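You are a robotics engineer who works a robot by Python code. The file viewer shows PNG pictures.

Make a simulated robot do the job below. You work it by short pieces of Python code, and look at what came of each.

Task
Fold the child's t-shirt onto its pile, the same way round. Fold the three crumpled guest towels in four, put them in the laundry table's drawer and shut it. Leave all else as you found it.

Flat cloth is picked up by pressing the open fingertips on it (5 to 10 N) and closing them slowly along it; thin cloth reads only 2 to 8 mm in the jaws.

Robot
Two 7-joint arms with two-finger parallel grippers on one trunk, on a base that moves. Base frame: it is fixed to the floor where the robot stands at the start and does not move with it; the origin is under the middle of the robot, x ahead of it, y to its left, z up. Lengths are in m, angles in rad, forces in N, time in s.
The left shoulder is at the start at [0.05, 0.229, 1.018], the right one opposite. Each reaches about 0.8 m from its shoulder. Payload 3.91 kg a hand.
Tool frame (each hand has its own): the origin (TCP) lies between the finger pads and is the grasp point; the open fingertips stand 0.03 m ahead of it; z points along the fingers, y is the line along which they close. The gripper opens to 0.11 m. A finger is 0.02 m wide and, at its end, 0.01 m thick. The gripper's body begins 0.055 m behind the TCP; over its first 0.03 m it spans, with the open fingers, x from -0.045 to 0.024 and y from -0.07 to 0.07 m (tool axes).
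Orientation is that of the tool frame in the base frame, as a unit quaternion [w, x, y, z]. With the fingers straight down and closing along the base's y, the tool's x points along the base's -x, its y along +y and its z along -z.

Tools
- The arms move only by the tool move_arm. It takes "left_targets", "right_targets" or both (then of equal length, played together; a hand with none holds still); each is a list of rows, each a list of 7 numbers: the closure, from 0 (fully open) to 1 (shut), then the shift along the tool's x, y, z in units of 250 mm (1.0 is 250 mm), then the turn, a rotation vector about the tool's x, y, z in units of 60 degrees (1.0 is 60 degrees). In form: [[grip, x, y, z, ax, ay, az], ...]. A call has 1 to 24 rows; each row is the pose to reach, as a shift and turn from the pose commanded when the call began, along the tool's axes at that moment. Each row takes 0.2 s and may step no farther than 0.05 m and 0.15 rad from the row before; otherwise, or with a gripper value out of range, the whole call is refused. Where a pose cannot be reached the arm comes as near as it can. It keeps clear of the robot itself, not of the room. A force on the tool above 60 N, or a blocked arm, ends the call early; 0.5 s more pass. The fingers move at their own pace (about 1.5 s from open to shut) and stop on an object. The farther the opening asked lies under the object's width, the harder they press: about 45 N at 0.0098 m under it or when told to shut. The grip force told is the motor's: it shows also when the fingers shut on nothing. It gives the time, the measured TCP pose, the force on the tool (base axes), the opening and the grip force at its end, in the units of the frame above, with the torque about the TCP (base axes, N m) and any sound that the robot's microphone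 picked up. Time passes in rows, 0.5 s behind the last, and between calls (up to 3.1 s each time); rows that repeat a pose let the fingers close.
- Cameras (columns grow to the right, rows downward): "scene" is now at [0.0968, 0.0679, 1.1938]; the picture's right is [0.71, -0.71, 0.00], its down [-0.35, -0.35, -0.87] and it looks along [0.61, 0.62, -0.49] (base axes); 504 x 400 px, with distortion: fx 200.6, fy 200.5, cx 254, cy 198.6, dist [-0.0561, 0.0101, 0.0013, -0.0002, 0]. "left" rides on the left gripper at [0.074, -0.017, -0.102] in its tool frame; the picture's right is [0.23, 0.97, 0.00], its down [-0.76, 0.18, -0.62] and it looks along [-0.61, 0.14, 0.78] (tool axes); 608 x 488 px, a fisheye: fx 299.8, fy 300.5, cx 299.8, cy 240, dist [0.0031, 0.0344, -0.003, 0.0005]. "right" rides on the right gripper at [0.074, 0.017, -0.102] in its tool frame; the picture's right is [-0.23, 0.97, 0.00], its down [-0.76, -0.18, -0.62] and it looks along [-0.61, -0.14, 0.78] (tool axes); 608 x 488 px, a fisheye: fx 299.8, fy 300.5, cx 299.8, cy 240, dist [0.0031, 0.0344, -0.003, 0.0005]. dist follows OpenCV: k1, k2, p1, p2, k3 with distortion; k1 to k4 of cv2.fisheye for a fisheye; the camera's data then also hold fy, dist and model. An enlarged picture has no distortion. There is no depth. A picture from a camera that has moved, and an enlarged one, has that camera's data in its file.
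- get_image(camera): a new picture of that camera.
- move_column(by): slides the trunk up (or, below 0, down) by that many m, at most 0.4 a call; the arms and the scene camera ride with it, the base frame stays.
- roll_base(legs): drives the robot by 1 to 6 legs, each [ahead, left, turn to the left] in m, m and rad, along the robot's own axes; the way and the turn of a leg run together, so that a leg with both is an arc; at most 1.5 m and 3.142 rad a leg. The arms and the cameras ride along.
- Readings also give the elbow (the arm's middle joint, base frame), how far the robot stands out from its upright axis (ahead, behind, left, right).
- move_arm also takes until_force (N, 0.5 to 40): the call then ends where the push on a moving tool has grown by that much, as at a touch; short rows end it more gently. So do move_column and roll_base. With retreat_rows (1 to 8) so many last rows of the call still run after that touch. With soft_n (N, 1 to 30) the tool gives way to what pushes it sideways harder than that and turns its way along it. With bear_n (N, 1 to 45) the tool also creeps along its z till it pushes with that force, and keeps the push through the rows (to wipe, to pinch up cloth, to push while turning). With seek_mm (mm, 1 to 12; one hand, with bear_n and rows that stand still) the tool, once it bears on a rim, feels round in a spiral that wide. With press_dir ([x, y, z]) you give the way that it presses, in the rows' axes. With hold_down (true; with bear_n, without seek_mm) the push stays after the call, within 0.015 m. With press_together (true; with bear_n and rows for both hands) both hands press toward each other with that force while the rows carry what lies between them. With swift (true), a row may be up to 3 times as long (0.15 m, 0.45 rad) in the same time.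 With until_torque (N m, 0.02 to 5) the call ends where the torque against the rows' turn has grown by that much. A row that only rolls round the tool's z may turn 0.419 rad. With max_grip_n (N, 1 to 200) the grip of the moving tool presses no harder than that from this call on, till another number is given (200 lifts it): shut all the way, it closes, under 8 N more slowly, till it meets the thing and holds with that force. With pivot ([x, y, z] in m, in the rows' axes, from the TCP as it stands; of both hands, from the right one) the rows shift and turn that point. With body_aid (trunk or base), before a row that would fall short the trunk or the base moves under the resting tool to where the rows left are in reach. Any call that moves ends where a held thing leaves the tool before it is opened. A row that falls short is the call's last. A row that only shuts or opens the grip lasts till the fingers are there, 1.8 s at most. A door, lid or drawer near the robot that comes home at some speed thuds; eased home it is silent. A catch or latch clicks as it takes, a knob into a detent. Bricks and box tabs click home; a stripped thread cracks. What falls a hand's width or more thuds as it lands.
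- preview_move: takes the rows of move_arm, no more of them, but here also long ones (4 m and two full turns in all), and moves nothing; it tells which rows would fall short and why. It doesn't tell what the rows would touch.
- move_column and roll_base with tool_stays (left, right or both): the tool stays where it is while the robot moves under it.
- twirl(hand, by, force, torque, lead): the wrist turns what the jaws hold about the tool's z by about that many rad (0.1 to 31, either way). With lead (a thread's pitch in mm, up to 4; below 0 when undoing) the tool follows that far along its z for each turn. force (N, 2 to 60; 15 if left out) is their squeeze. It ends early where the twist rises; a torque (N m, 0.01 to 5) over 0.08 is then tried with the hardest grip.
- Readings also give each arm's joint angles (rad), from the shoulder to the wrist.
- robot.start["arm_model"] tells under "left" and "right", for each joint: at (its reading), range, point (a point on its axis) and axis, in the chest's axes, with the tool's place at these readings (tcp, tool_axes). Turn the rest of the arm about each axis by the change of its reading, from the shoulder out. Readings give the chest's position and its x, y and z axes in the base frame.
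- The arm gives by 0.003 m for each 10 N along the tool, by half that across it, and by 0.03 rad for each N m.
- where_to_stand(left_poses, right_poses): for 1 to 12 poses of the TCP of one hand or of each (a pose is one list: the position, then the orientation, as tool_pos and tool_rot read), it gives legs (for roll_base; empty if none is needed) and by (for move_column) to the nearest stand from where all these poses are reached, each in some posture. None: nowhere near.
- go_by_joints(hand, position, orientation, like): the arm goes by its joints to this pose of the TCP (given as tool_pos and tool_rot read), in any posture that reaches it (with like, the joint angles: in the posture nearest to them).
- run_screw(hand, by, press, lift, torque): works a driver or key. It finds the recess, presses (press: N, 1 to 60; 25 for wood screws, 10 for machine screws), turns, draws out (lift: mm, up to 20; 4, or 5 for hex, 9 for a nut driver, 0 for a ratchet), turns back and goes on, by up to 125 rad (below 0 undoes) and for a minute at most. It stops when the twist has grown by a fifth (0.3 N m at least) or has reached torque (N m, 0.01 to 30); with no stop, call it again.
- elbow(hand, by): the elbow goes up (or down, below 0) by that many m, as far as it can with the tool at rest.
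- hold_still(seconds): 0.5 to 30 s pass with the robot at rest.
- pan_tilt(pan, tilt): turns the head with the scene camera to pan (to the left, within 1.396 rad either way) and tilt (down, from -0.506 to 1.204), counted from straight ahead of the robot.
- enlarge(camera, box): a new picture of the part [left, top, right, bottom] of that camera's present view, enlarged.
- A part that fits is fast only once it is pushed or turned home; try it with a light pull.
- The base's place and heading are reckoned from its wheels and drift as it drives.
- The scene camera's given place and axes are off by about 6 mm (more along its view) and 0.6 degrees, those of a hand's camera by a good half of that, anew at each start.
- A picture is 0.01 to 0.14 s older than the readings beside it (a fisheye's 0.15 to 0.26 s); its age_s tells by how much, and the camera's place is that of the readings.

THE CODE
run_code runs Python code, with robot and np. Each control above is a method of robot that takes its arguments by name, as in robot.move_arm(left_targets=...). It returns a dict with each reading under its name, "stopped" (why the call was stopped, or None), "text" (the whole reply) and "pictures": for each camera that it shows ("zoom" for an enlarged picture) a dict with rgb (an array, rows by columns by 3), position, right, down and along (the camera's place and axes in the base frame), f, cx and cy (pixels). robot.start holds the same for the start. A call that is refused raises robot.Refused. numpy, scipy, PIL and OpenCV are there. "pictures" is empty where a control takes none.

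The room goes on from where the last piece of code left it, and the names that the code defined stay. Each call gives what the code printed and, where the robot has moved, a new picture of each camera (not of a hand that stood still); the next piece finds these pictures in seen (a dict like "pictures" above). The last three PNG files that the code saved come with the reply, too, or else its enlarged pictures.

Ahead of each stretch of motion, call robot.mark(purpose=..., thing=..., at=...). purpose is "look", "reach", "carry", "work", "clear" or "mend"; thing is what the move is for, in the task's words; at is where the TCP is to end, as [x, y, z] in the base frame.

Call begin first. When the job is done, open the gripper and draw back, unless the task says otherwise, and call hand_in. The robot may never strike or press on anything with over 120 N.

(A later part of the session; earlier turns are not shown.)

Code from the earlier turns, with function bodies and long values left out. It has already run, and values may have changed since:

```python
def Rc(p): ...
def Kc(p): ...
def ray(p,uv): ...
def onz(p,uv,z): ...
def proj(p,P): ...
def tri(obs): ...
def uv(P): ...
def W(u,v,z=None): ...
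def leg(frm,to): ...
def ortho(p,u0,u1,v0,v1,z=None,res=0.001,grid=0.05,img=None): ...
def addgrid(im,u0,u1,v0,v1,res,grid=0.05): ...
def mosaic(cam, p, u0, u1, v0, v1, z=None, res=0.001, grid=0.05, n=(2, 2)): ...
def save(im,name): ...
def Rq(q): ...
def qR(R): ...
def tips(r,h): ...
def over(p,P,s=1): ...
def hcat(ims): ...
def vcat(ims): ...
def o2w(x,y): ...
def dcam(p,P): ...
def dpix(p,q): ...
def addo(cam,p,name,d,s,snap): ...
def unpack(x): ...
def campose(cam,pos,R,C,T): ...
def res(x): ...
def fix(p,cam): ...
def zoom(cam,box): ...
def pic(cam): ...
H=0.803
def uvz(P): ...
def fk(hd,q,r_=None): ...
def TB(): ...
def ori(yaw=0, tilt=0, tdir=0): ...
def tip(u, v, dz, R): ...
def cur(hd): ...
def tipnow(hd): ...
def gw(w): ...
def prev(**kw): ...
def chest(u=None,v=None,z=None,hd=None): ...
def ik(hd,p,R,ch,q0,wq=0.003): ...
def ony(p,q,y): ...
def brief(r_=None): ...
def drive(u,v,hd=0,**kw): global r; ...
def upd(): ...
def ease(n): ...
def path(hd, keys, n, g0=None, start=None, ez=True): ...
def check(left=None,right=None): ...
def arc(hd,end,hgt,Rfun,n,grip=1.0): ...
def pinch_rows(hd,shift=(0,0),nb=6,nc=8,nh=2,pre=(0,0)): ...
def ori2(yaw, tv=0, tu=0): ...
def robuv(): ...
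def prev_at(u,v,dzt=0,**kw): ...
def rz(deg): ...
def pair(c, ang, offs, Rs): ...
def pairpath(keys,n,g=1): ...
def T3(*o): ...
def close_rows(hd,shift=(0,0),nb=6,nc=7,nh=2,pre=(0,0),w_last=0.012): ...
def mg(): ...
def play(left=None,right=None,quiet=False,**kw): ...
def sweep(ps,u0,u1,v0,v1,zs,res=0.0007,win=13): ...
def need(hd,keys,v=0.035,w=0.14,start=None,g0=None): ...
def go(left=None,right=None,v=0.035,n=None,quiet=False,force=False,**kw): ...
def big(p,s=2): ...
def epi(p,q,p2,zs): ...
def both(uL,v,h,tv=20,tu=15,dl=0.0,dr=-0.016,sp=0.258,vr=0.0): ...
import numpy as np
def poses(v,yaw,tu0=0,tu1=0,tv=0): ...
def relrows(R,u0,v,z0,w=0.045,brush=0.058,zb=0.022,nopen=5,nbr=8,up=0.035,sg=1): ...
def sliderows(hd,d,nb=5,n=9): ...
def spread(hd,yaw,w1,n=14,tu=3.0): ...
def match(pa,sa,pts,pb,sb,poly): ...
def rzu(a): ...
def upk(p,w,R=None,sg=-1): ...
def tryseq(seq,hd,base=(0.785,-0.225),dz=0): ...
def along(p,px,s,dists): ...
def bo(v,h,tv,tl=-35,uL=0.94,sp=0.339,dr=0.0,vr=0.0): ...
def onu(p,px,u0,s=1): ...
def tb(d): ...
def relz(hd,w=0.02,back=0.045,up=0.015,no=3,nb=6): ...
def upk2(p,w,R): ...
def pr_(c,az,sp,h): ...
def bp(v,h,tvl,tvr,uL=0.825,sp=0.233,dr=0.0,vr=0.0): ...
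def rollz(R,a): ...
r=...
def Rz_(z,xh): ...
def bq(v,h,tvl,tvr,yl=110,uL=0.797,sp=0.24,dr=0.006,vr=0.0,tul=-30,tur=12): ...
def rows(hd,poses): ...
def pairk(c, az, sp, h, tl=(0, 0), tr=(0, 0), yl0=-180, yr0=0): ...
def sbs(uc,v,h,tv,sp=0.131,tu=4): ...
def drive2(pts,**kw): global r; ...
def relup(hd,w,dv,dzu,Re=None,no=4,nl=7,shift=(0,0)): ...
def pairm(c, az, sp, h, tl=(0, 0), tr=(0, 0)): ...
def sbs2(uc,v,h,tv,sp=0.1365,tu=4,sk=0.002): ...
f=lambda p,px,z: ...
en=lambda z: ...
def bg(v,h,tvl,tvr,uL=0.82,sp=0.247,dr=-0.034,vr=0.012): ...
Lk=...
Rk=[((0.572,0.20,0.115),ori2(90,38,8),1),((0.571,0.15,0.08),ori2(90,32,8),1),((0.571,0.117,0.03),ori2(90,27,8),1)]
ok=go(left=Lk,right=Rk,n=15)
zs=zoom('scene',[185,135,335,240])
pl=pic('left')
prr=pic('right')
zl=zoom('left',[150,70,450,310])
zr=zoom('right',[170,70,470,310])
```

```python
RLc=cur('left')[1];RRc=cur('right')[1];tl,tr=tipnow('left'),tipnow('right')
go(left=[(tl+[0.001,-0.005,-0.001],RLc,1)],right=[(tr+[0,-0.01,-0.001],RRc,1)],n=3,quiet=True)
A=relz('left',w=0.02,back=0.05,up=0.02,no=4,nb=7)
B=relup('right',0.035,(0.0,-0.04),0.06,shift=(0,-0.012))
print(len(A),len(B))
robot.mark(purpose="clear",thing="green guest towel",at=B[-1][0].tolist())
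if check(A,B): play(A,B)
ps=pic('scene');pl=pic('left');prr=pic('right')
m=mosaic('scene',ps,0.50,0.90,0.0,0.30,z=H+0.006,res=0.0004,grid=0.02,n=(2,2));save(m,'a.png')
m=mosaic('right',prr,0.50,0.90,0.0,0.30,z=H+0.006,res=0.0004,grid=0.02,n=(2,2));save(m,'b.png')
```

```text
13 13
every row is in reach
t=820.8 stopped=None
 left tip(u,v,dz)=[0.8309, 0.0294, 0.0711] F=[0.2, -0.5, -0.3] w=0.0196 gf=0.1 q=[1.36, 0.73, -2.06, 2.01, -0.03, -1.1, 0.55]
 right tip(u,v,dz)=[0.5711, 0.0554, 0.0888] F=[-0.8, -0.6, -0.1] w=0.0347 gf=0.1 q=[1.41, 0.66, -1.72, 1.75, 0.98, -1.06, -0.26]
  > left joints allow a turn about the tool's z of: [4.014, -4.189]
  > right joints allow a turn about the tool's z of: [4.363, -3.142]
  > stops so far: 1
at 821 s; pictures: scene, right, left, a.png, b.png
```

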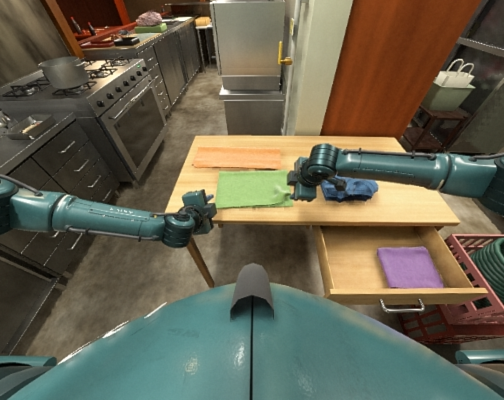

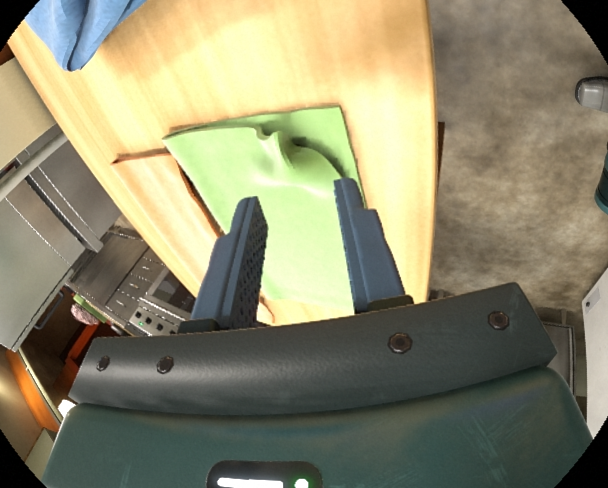

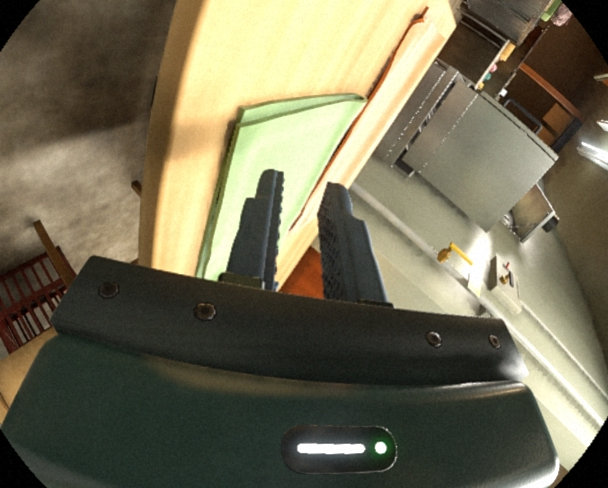

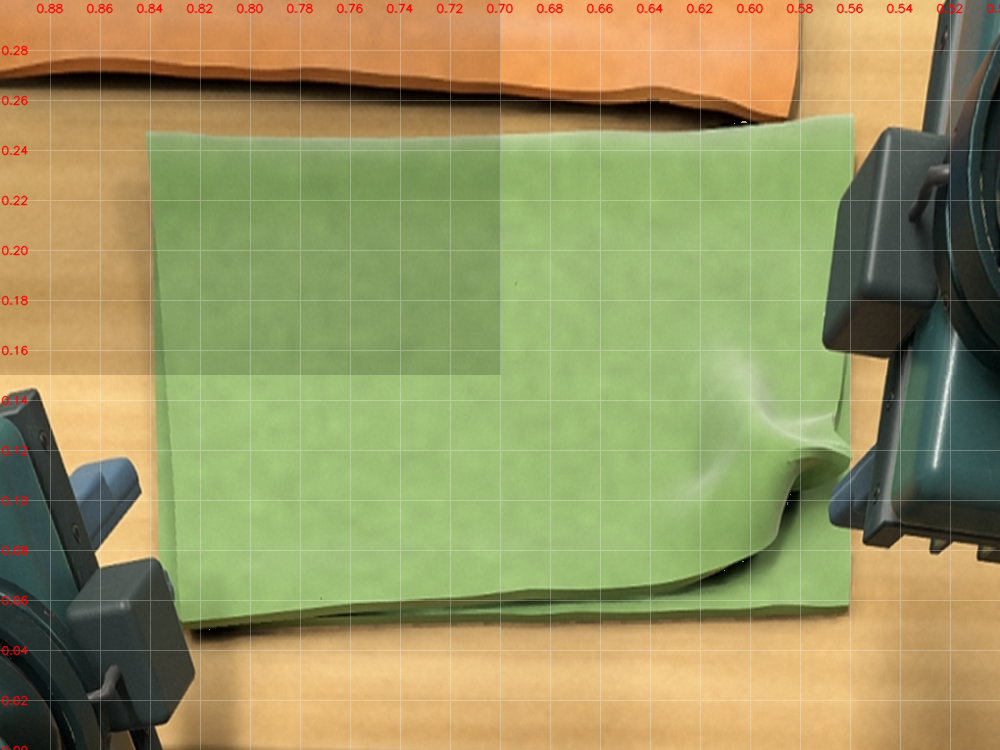

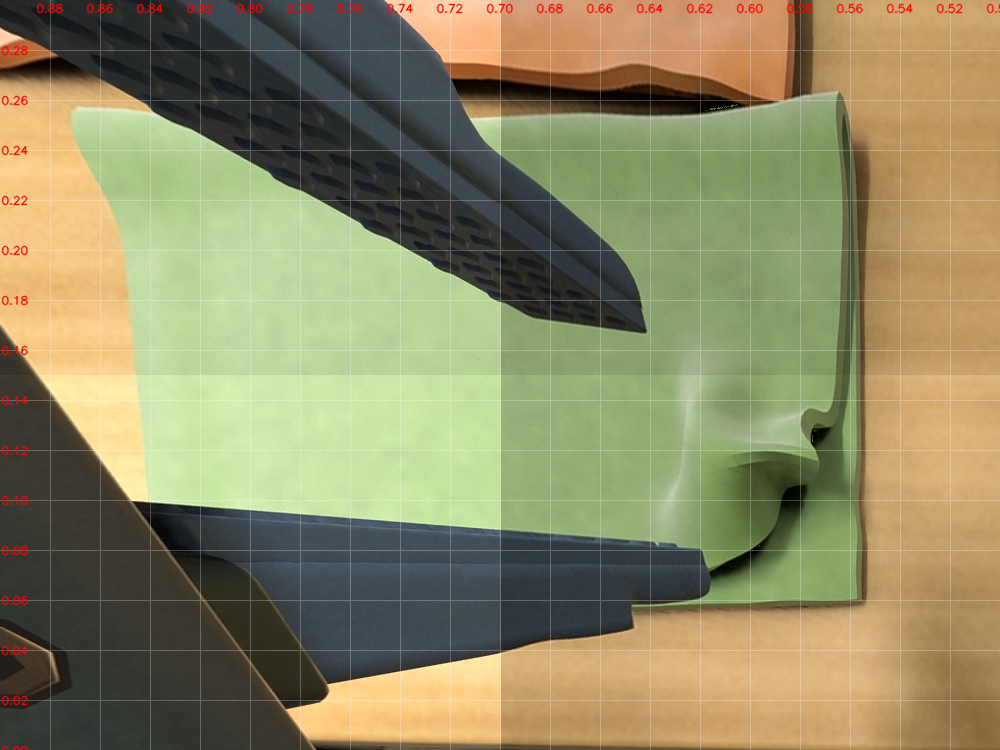

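```python
zr=zoom('right',[235,100,335,190]);zs=zoom('scene',[270,183,300,211])
save(big(zr,2),'a.png');save(big(zs,2),'b.png')
```

```text
at 821 s; pictures: a.png, b.png
```

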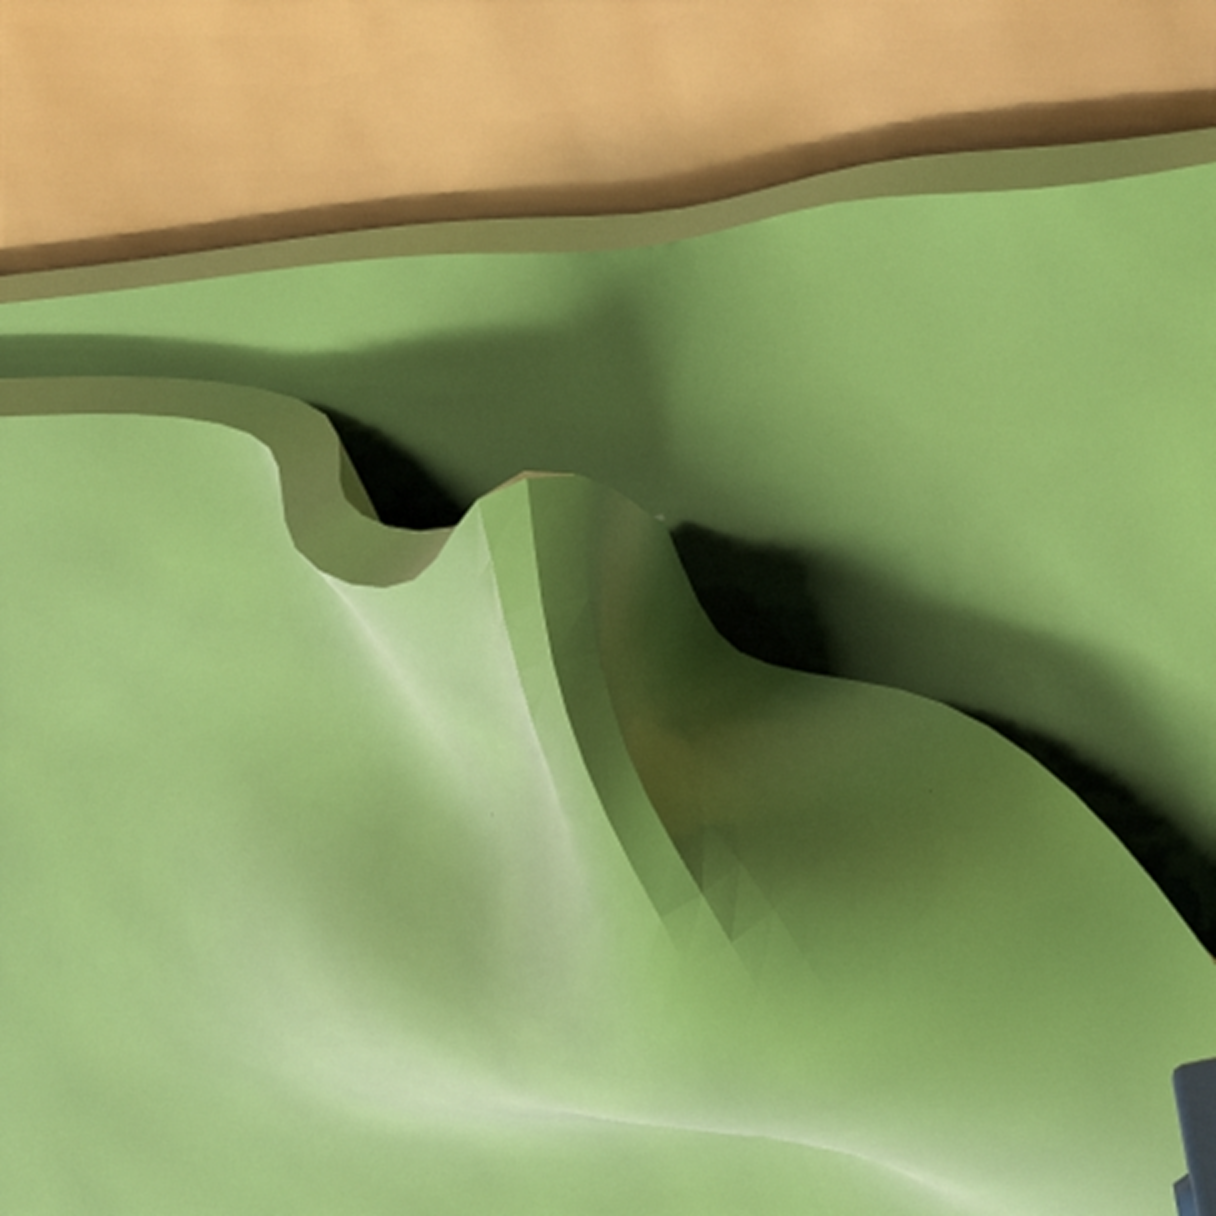

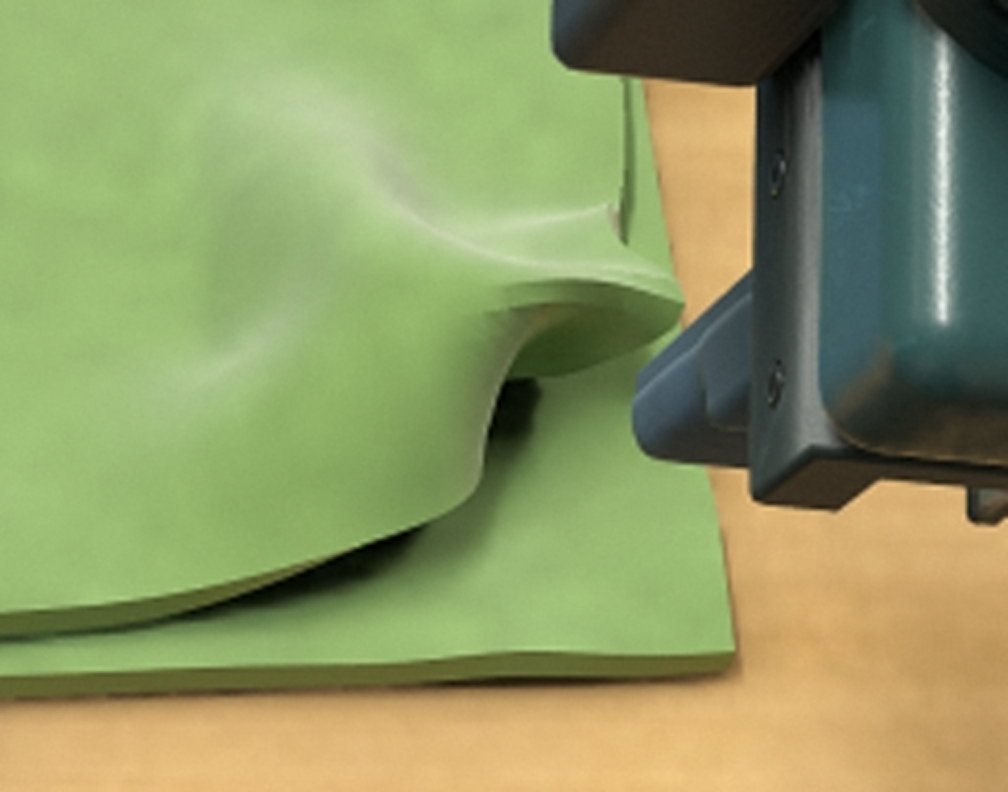

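```python
ru=robuv();B0=np.array([0.785,-0.245]);off=np.r_[ru-B0,0]
RLp=ori2(-179.9,-2,0);RRp=ori2(0,6,0)
PL=np.array([0.703,0.222,0.0]);PR=np.array([0.703,0.082,0.0])
Lk=[((0.76,-0.0,0.10),ori2(-125,28,-6),gw(0.035)),(PL+off+[0,0,0.08],RLp,gw(0.045))]
Rk=[((0.575,-0.09,0.10),ori2(50,16,4),gw(0.04)),(PR+off+[0,0,0.08],RRp,gw(0.045))]
robot.mark(purpose="reach",thing="green guest towel",at=tip(*(PL+[0,0,0.08]),RLp).tolist())
ok=go(left=Lk,right=Rk,n=15);print(ok)
if ok and 'out of reach' not in r['text']:
    drive2([(0.785,-0.247)]);brief()
    ps=pic('scene');pl=pic('left');prr=pic('right')
    for i,(cam,p) in enumerate((('left',pl),('right',prr))):
        m=mosaic(cam,p,0.52,0.88,0.02,0.29,z=H+0.007,res=0.0004,grid=0.02,n=(2,2));save(m,'abc'[i]+'.png')
```

```text
t=824.8 stopped=None
 left tip(u,v,dz)=[0.6072, -0.027, 0.0799] F=[-0.1, -0.6, -0.1] w=0.0441 gf=0.0 q=[1.62, -0.13, -1.99, 1.13, 1.85, -1.22, -1.95]
 right tip(u,v,dz)=[0.6078, -0.1668, 0.0801] F=[-0.3, 0.1, 0.3] w=0.0437 gf=0.1 q=[1.18, 0.59, -1.54, 2.22, 1.09, -1.62, 1.61]
  > left joints allow a turn about the tool's z of: [1.047, -5.236]
  > right joints allow a turn about the tool's z of: [1.571, -4.887]
  > stops so far: 1
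True
robot [[ 0.7917 -0.2459]] -0.0004 None
t=826.5 stopped=None
 left tip(u,v,dz)=[0.7037, 0.2208, 0.0798] F=[0.1, 0.0, -0.3] w=0.0441 gf=0.2 q=[1.62, -0.13, -1.99, 1.13, 1.85, -1.22, -1.95]
 right tip(u,v,dz)=[0.7047, 0.0807, 0.0795] F=[-0.2, 0.4, 0.0] w=0.0437 gf=0.1 q=[1.18, 0.59, -1.54, 2.22, 1.1, -1.62, 1.6]
  > stops so far: 1
at 826 s; pictures: scene, right, left, a.png, b.png
```

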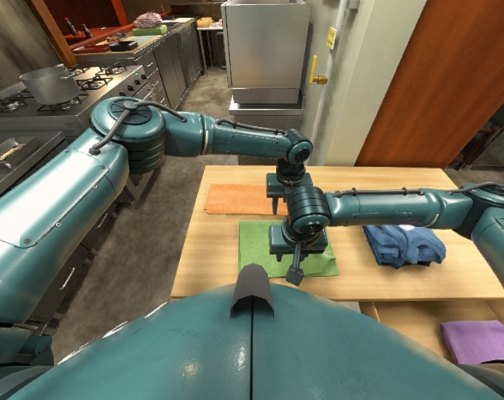

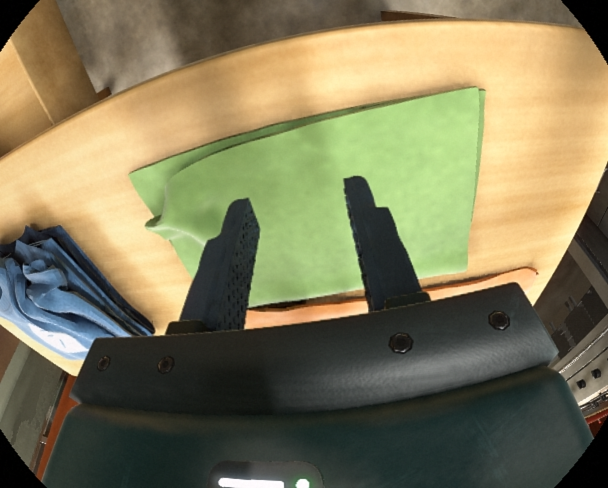

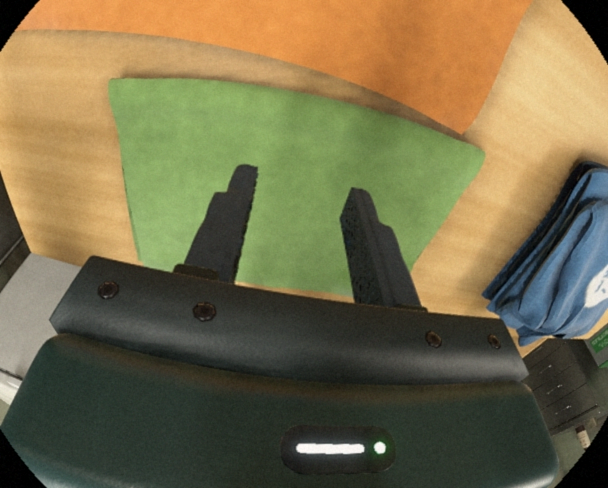

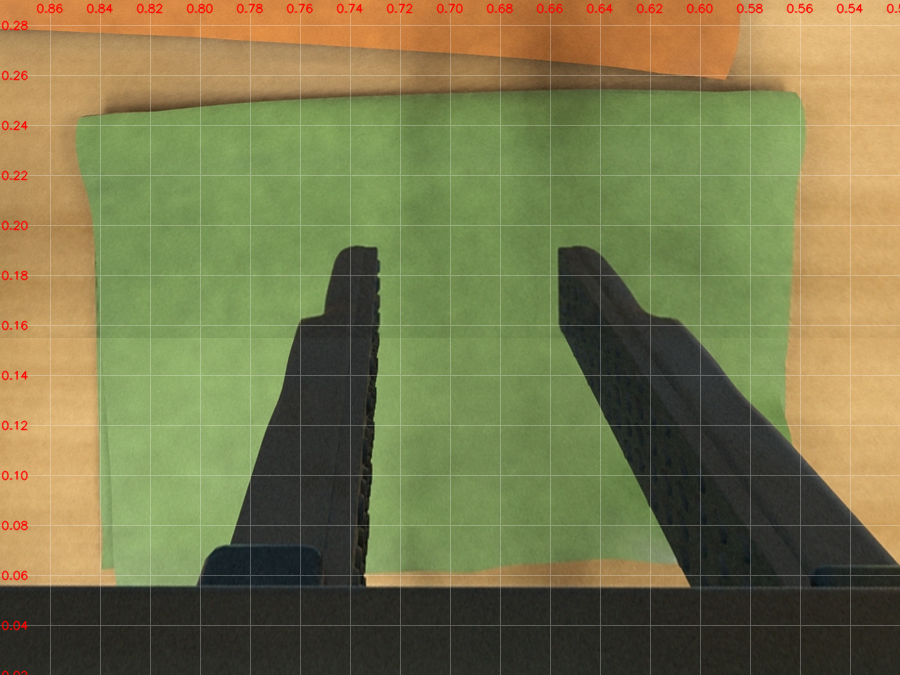

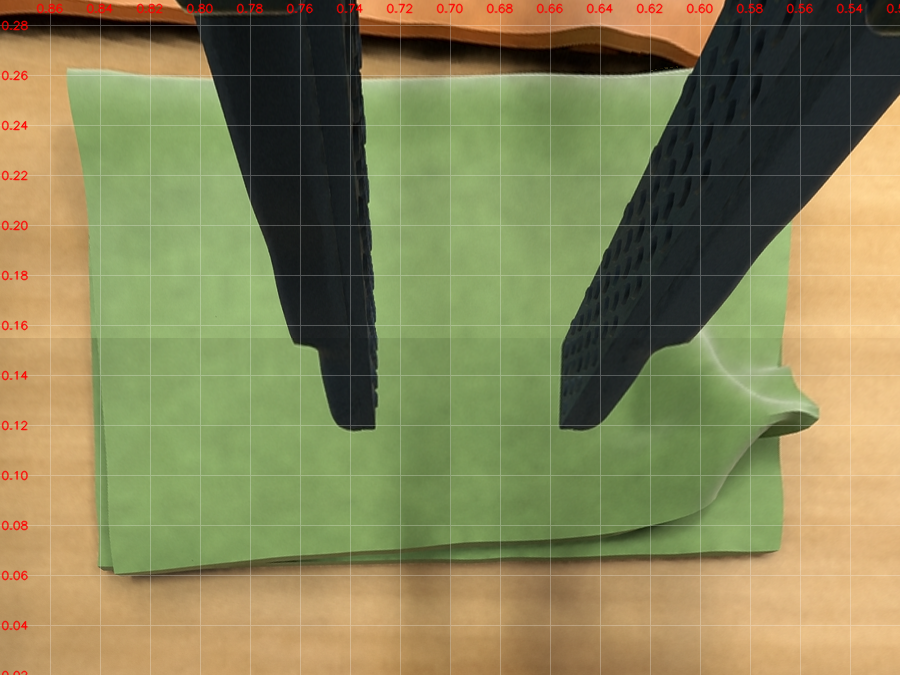

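```python
PL=np.array([0.7075,0.229,0.02]);PR=np.array([0.7065,0.090,0.02]);RRp=ori2(1,4,0)
robot.mark(purpose="reach",thing="green guest towel",at=tip(*PL,RLp).tolist())
ok=go(left=[(PL,RLp,gw(0.045))],right=[(PR,RRp,gw(0.045))],n=5,quiet=True);print(ok)
if ok:
    A=close_rows('left');B=close_rows('right')
    play(A,B,bear_n=7)
    zl=zoom('left',[230,110,390,250]);zr=zoom('right',[215,115,375,255])
    save(hcat([zl['rgb'],zr['rgb']]),'a.png')
```

```text
True
t=832.2 stopped=None
 left tip(u,v,dz)=[0.7064, 0.227, 0.0041] F=[-0.2, -1.4, 8.6] w=0.0091 gf=30.2 q=[1.44, -0.18, -2.03, 0.96, 1.76, -1.16, -2.03]
 right tip(u,v,dz)=[0.7062, 0.0902, 0.0055] F=[-0.5, 0.2, 6.9] w=0.0038 gf=41.5 q=[1.06, 0.57, -1.61, 2.04, 0.96, -1.48, 1.49]
  > left joints allow a turn about the tool's z of: [0.873, -5.061]
  > right joints allow a turn about the tool's z of: [2.269, -4.887]
  > stops so far: 1
at 832 s; pictures: scene, right, left, a.png
```

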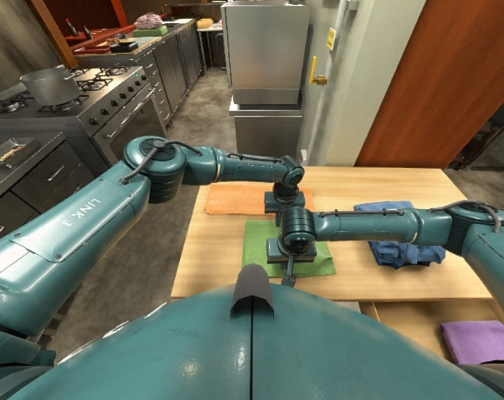

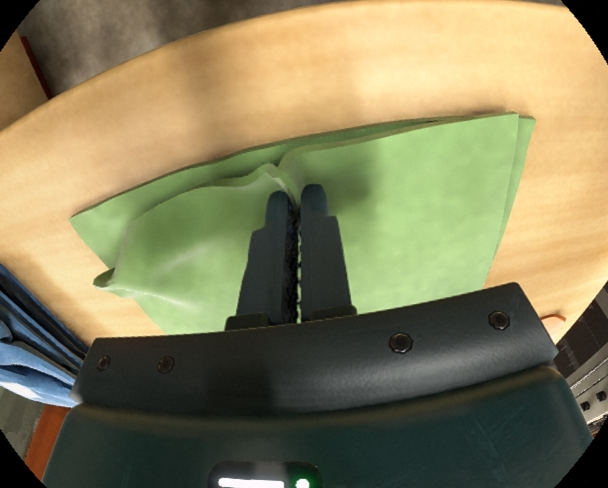

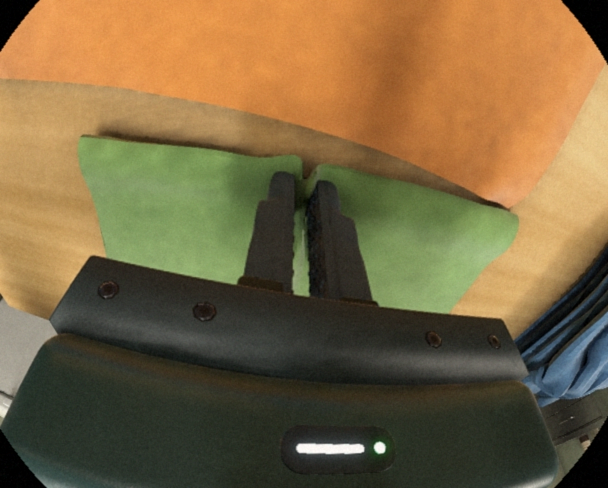

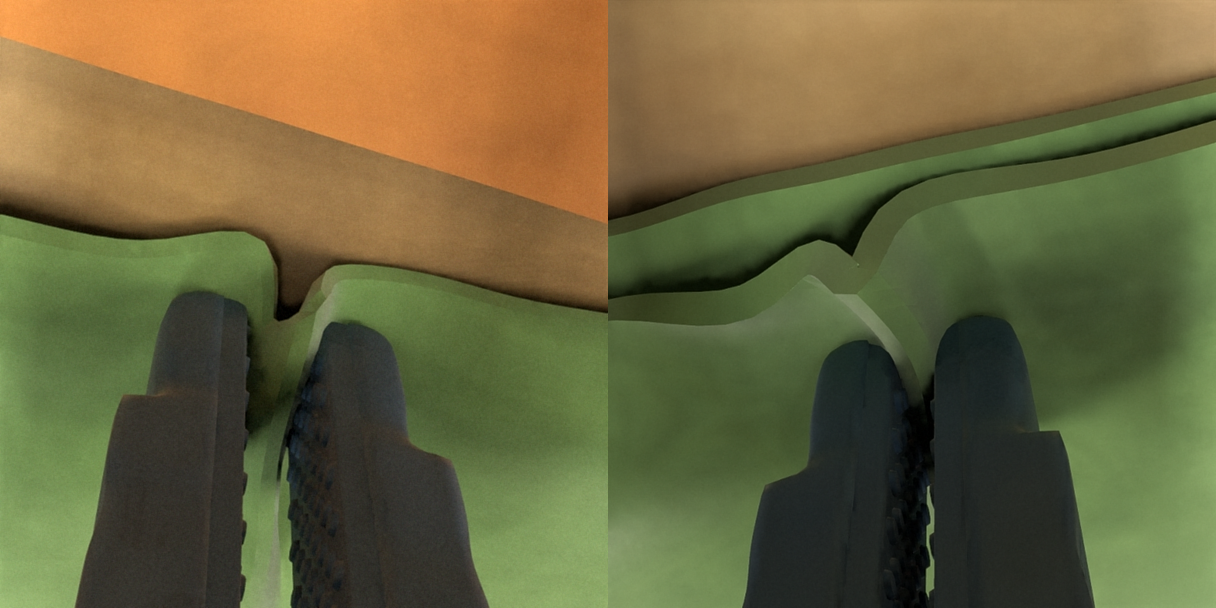

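```python
ps=pic('scene');pl=pic('left');prr=pic('right')
m=mosaic('right',prr,0.52,0.88,0.02,0.29,z=H+0.006,res=0.0004,grid=0.02,n=(2,2));save(m,'a.png')
m=mosaic('scene',ps,0.52,0.88,0.02,0.29,z=H+0.006,res=0.0004,grid=0.02,n=(2,2));save(m,'b.png')
```

```text
at 832 s; pictures: a.png, b.png
```

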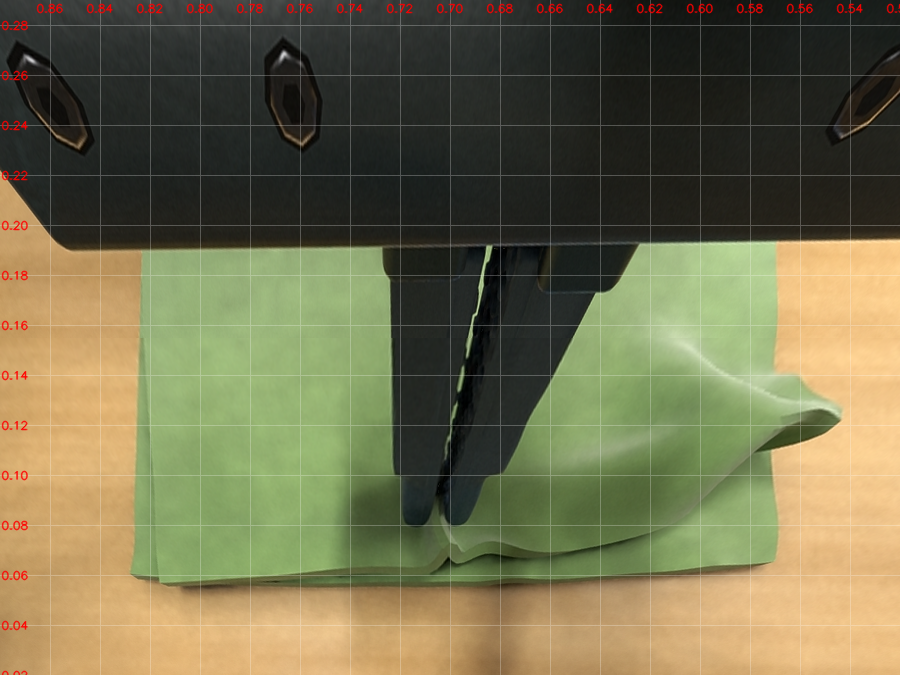

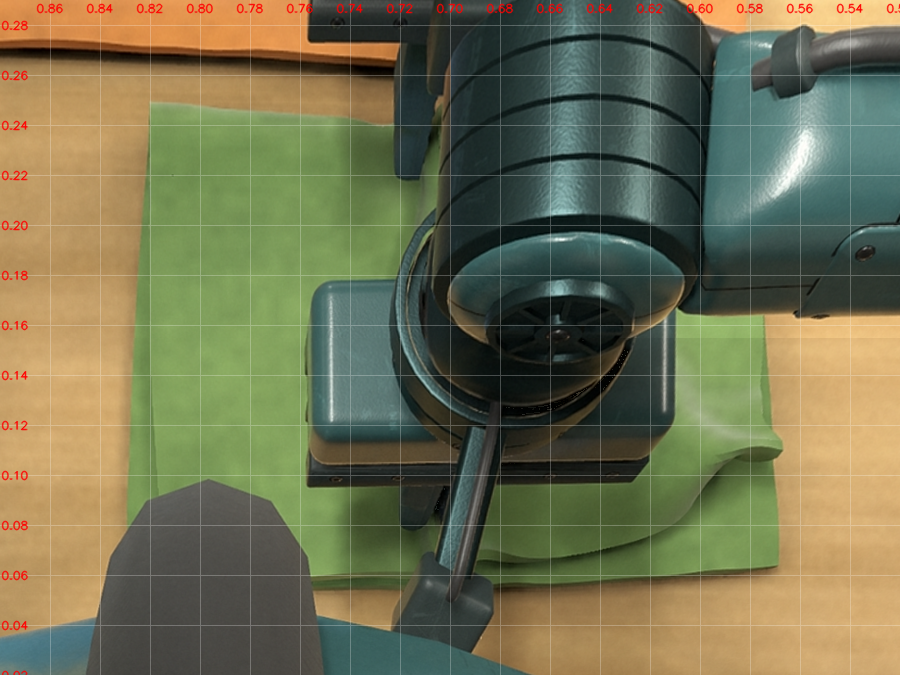

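```python
p0,R0=cur('right');g1=gw(0.05)
B=[(p0,R0,1+(g1-1)*(i+1)/7) for i in range(7)]+[(p0,R0,g1)]*5
robot.mark(purpose="mend",thing="green guest towel",at=p0.tolist())
print('before',r['right_torque'],r['right_wrist_force'])
play(None,B,bear_n=7)
F=np.array(r['right_wrist_force']);Tq=np.array(r['right_torque']);print('F',tb(F),'T',tb(Tq))
prr=pic('right');m=mosaic('right',prr,0.52,0.88,0.02,0.2,z=H+0.006,res=0.0004,grid=0.02,n=(2,1));save(m,'a.png')
```

```text
before [0.01, -0.02, -0.01] [-0.5, 0.2, 6.9]
t=835.8 stopped=None
 left tip(u,v,dz)=[0.7064, 0.227, 0.0041] F=[0.1, -1.3, 7.9] w=0.0088 gf=30.0 q=[1.44, -0.18, -2.03, 0.96, 1.76, -1.16, -2.03]
 right tip(u,v,dz)=[0.7063, 0.0905, 0.0057] F=[-0.3, 0.8, 7.3] w=0.0490 gf=0.2 q=[1.06, 0.57, -1.61, 2.04, 0.97, -1.48, 1.49]
  > right joints allow a turn about the tool's z of: [2.269, -4.887]
  > stops so far: 1
F [0.8527 0.0543 7.3   ] T [ 0.0579 -0.0069 -0.01  ]
at 836 s; pictures: scene, right, a.png
```

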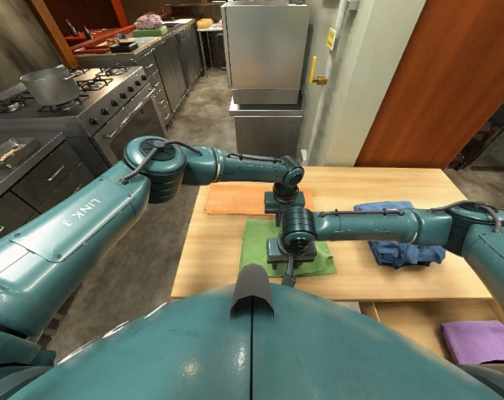

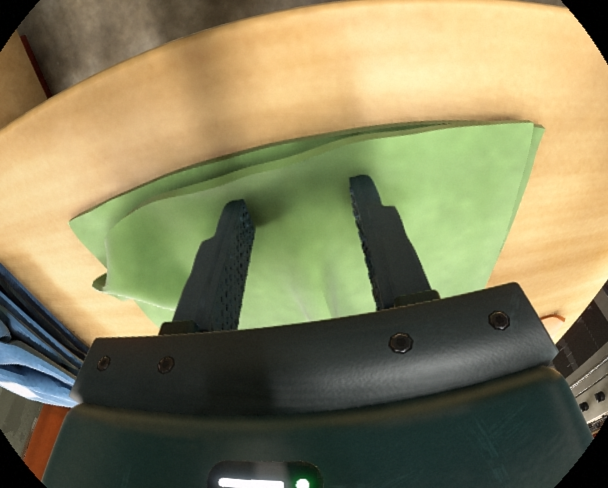

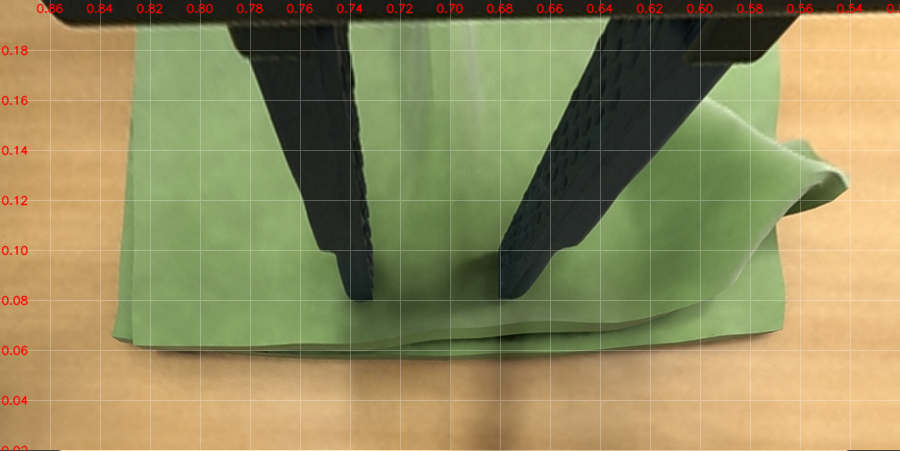

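```python
tl,tr=tipnow('left'),tipnow('right')
ok=go(left=[(tl+[0,0,0.024],cur('left')[1],1)],right=[(tr+[0,0,0.022],ori2(1,2,0),gw(0.052))],n=5);print(ok)
zr=zoom('right',[190,80,430,300]);save(big(zr,2),'a.png')
prr=pic('right');m=mosaic('right',prr,0.52,0.88,0.02,0.2,z=H+0.006,res=0.0004,grid=0.02,n=(2,1));save(m,'b.png')
```

```text
t=837.1 stopped=None
 left tip(u,v,dz)=[0.7066, 0.2272, 0.025] F=[-0.1, -0.8, -0.5] w=0.0088 gf=30.3 q=[1.48, -0.16, -2.0, 1.0, 1.76, -1.19, -2.0]
 right tip(u,v,dz)=[0.7063, 0.0902, 0.025] F=[-0.2, 0.1, 0.7] w=0.0525 gf=0.1 q=[1.09, 0.57, -1.57, 2.05, 1.05, -1.53, 1.48]
  > left joints allow a turn about the tool's z of: [0.873, -5.236]
  > right joints allow a turn about the tool's z of: [1.92, -4.712]
  > stops so far: 1
True
at 837 s; pictures: scene, right, left, a.png, b.png
```

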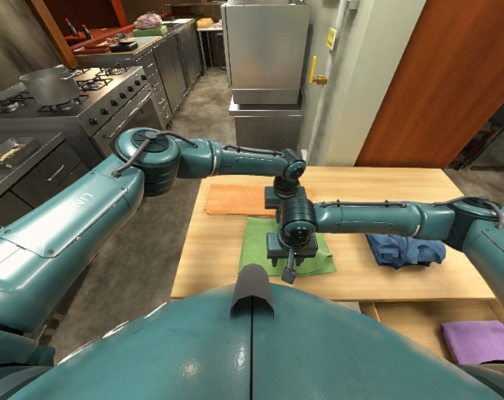

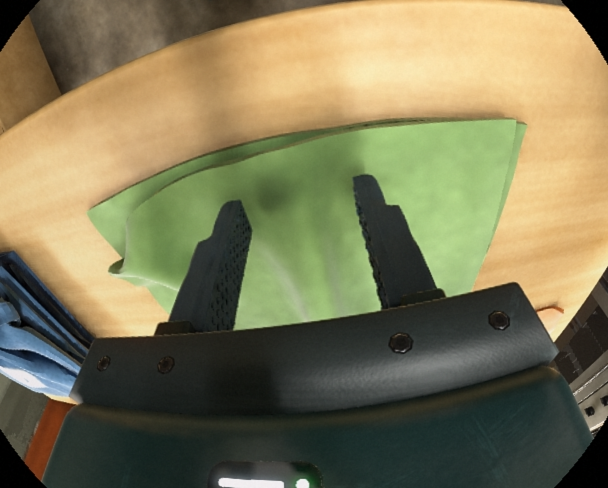

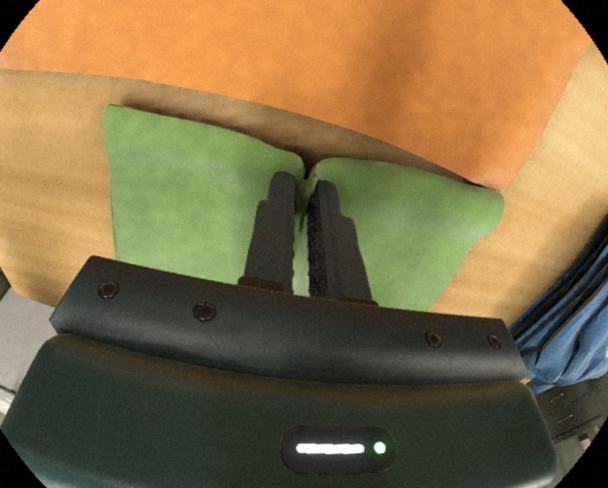

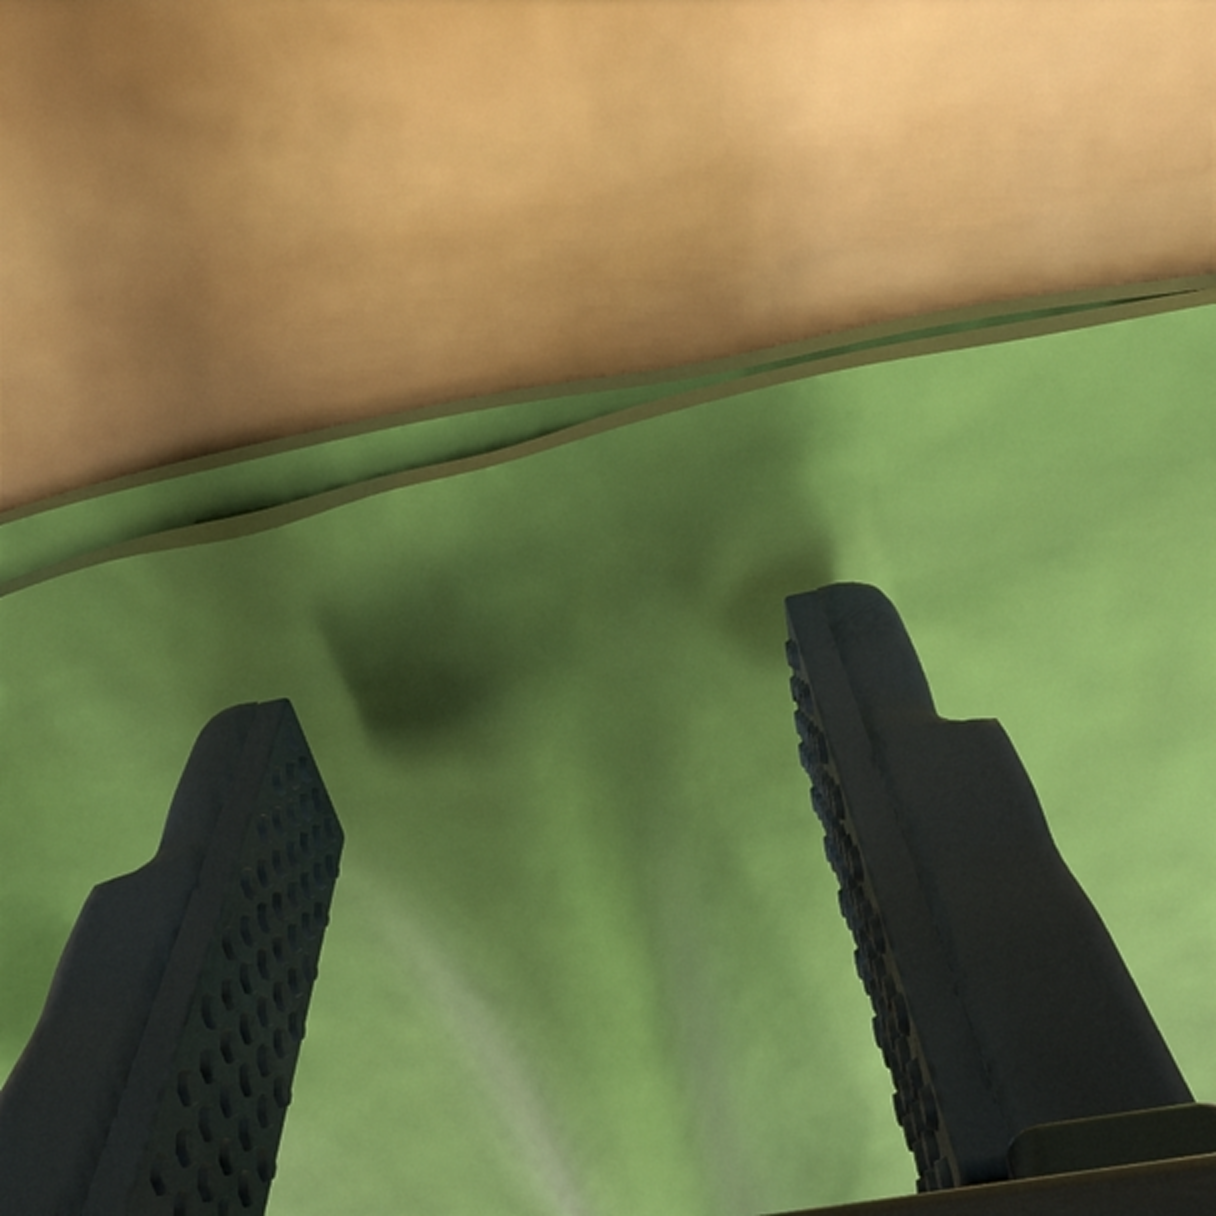

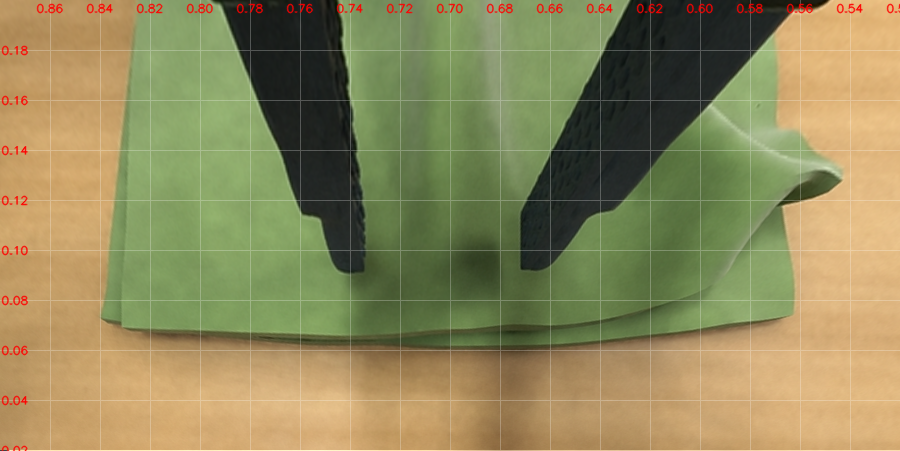

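```python
RRq=ori2(0,1,0)
go(right=[((0.7045,0.092,0.018),RRq,gw(0.058))],n=3,quiet=True)
B=close_rows('right',nb=6,nc=11,nh=2,w_last=0.012)
play(None,B,bear_n=8)
zr=zoom('right',[200,100,400,270]);save(big(zr,2),'a.png')
prr=pic('right');m=mosaic('right',prr,0.52,0.88,0.02,0.2,z=H+0.006,res=0.0004,grid=0.02,n=(2,1));save(m,'b.png')
```

```text
t=846.2 stopped=None
 left tip(u,v,dz)=[0.7068, 0.2269, 0.0252] F=[0.1, -0.7, -0.3] w=0.0088 gf=29.7 q=[1.48, -0.16, -2.0, 1.0, 1.76, -1.19, -2.0]
 right tip(u,v,dz)=[0.705, 0.0932, 0.0064] F=[-1.8, 1.5, 6.6] w=0.0080 gf=36.0 q=[1.05, 0.57, -1.58, 2.0, 1.03, -1.49, 1.46]
  > right joints allow a turn about the tool's z of: [2.094, -4.712]
  > stops so far: 1
at 846 s; pictures: scene, right, a.png, b.png
```

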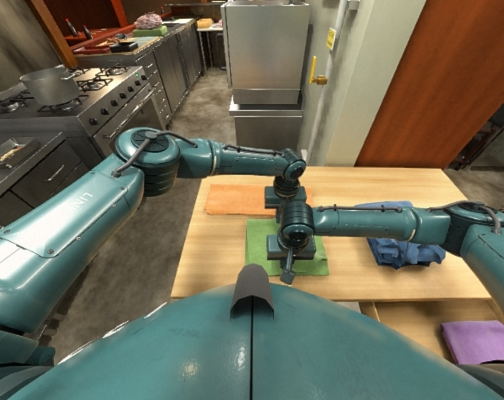

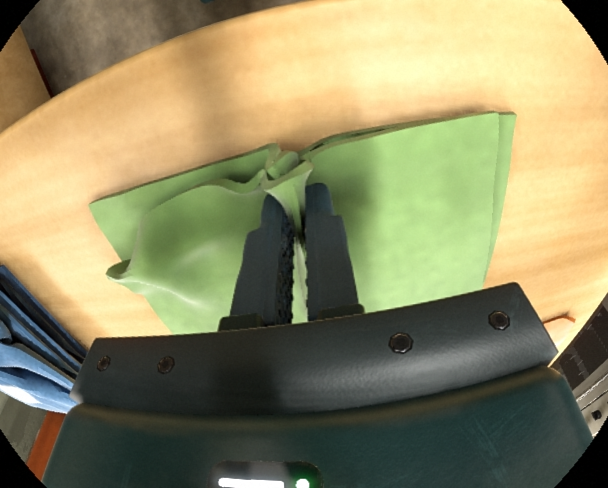

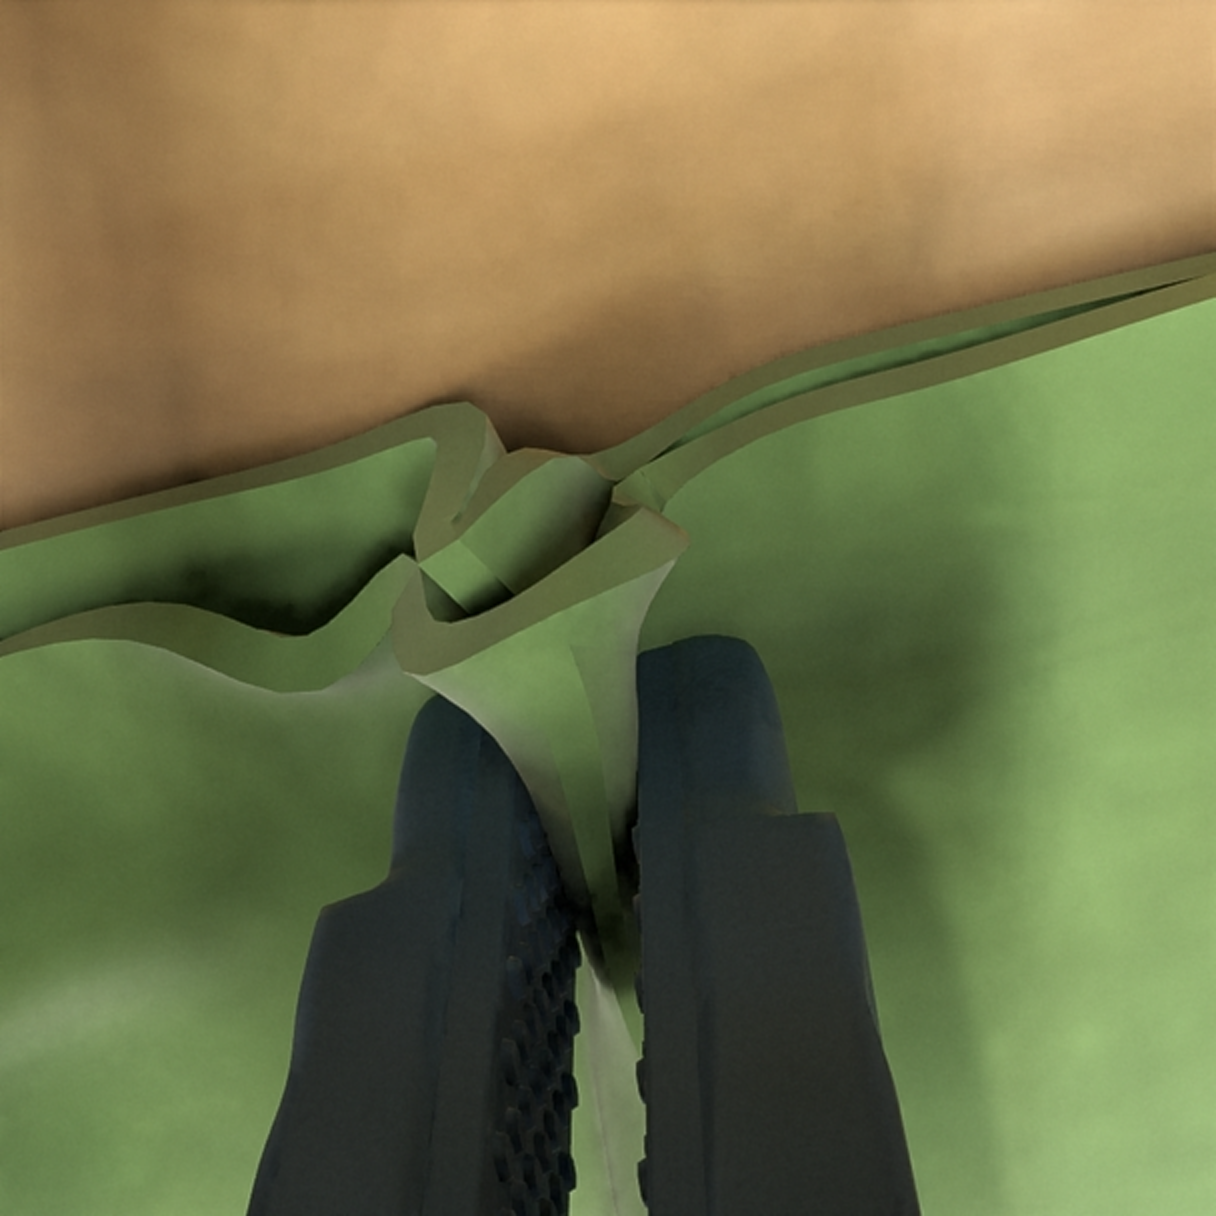

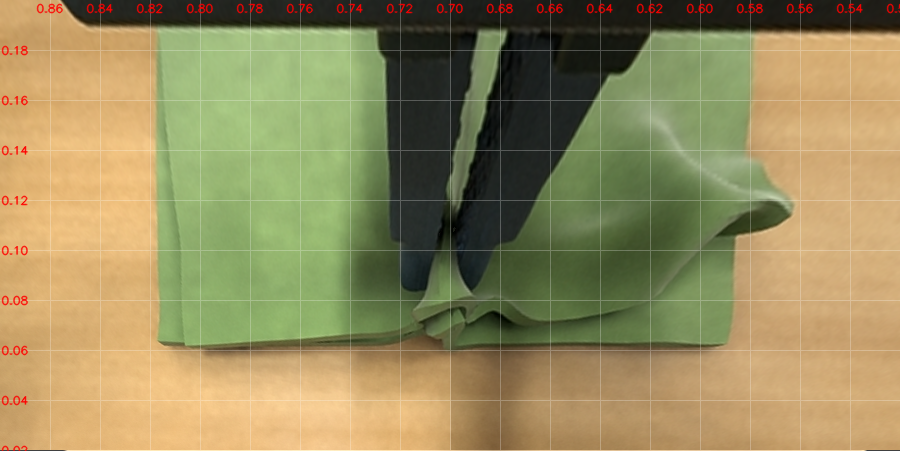

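```python
tl,tr=tipnow('left'),tipnow('right');c=(tl+tr)[:2]/2;spg=0.1355
def dzr(k,d): return k[0],((k[1][0][0],k[1][0][1],k[1][0][2]+d),k[1][1],k[1][2])
KK=[pairk(c,0,spg,0.075,(0,0),(7,0),yl0=-179.9),pairk(c+[0,-0.01],1,spg,0.14,(2,0),(12,0)),pairk(c+[0.015,-0.035],45,spg,0.168,(4,-4),(10,4)),pairk((0.745,0.083),90,spg,0.168,(4,-4),(4,4))]
KK=[dzr(k,-0.005) for k in KK]
robot.mark(purpose="carry",thing="green guest towel",at=tip(*KK[-1][0][0],KK[-1][0][1]).tolist())
ok=go(left=[k[0] for k in KK],right=[k[1] for k in KK],n=24);print(ok)
ps=pic('scene');pl=pic('left');prr=pic('right')
zs=zoom('scene',[220,195,340,295]);zl=zoom('left',[180,40,420,280]);zr=zoom('right',[190,40,430,280])
save(big(zs,2),'a.png');save(big(zl,2),'b.png');save(big(zr,2),'c.png')
```

```text
t=851.5 stopped=None
 left tip(u,v,dz)=[0.8132, 0.0828, 0.1672] F=[0.2, -1.2, -0.1] w=0.0084 gf=27.8 q=[2.05, 0.31, -2.05, 2.15, 1.73, -1.01, 0.14]
 right tip(u,v,dz)=[0.6767, 0.0831, 0.1594] F=[-0.6, 0.3, -0.1] w=0.0077 gf=37.2 q=[1.4, 0.74, -1.45, 2.3, 1.41, -1.6, -0.03]
  > left joints allow a turn about the tool's z of: [3.142, -3.665]
  > right joints allow a turn about the tool's z of: [3.142, -2.967]
  > stops so far: 1
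True
at 852 s; pictures: scene, right, left, a.png, b.png, c.png
```

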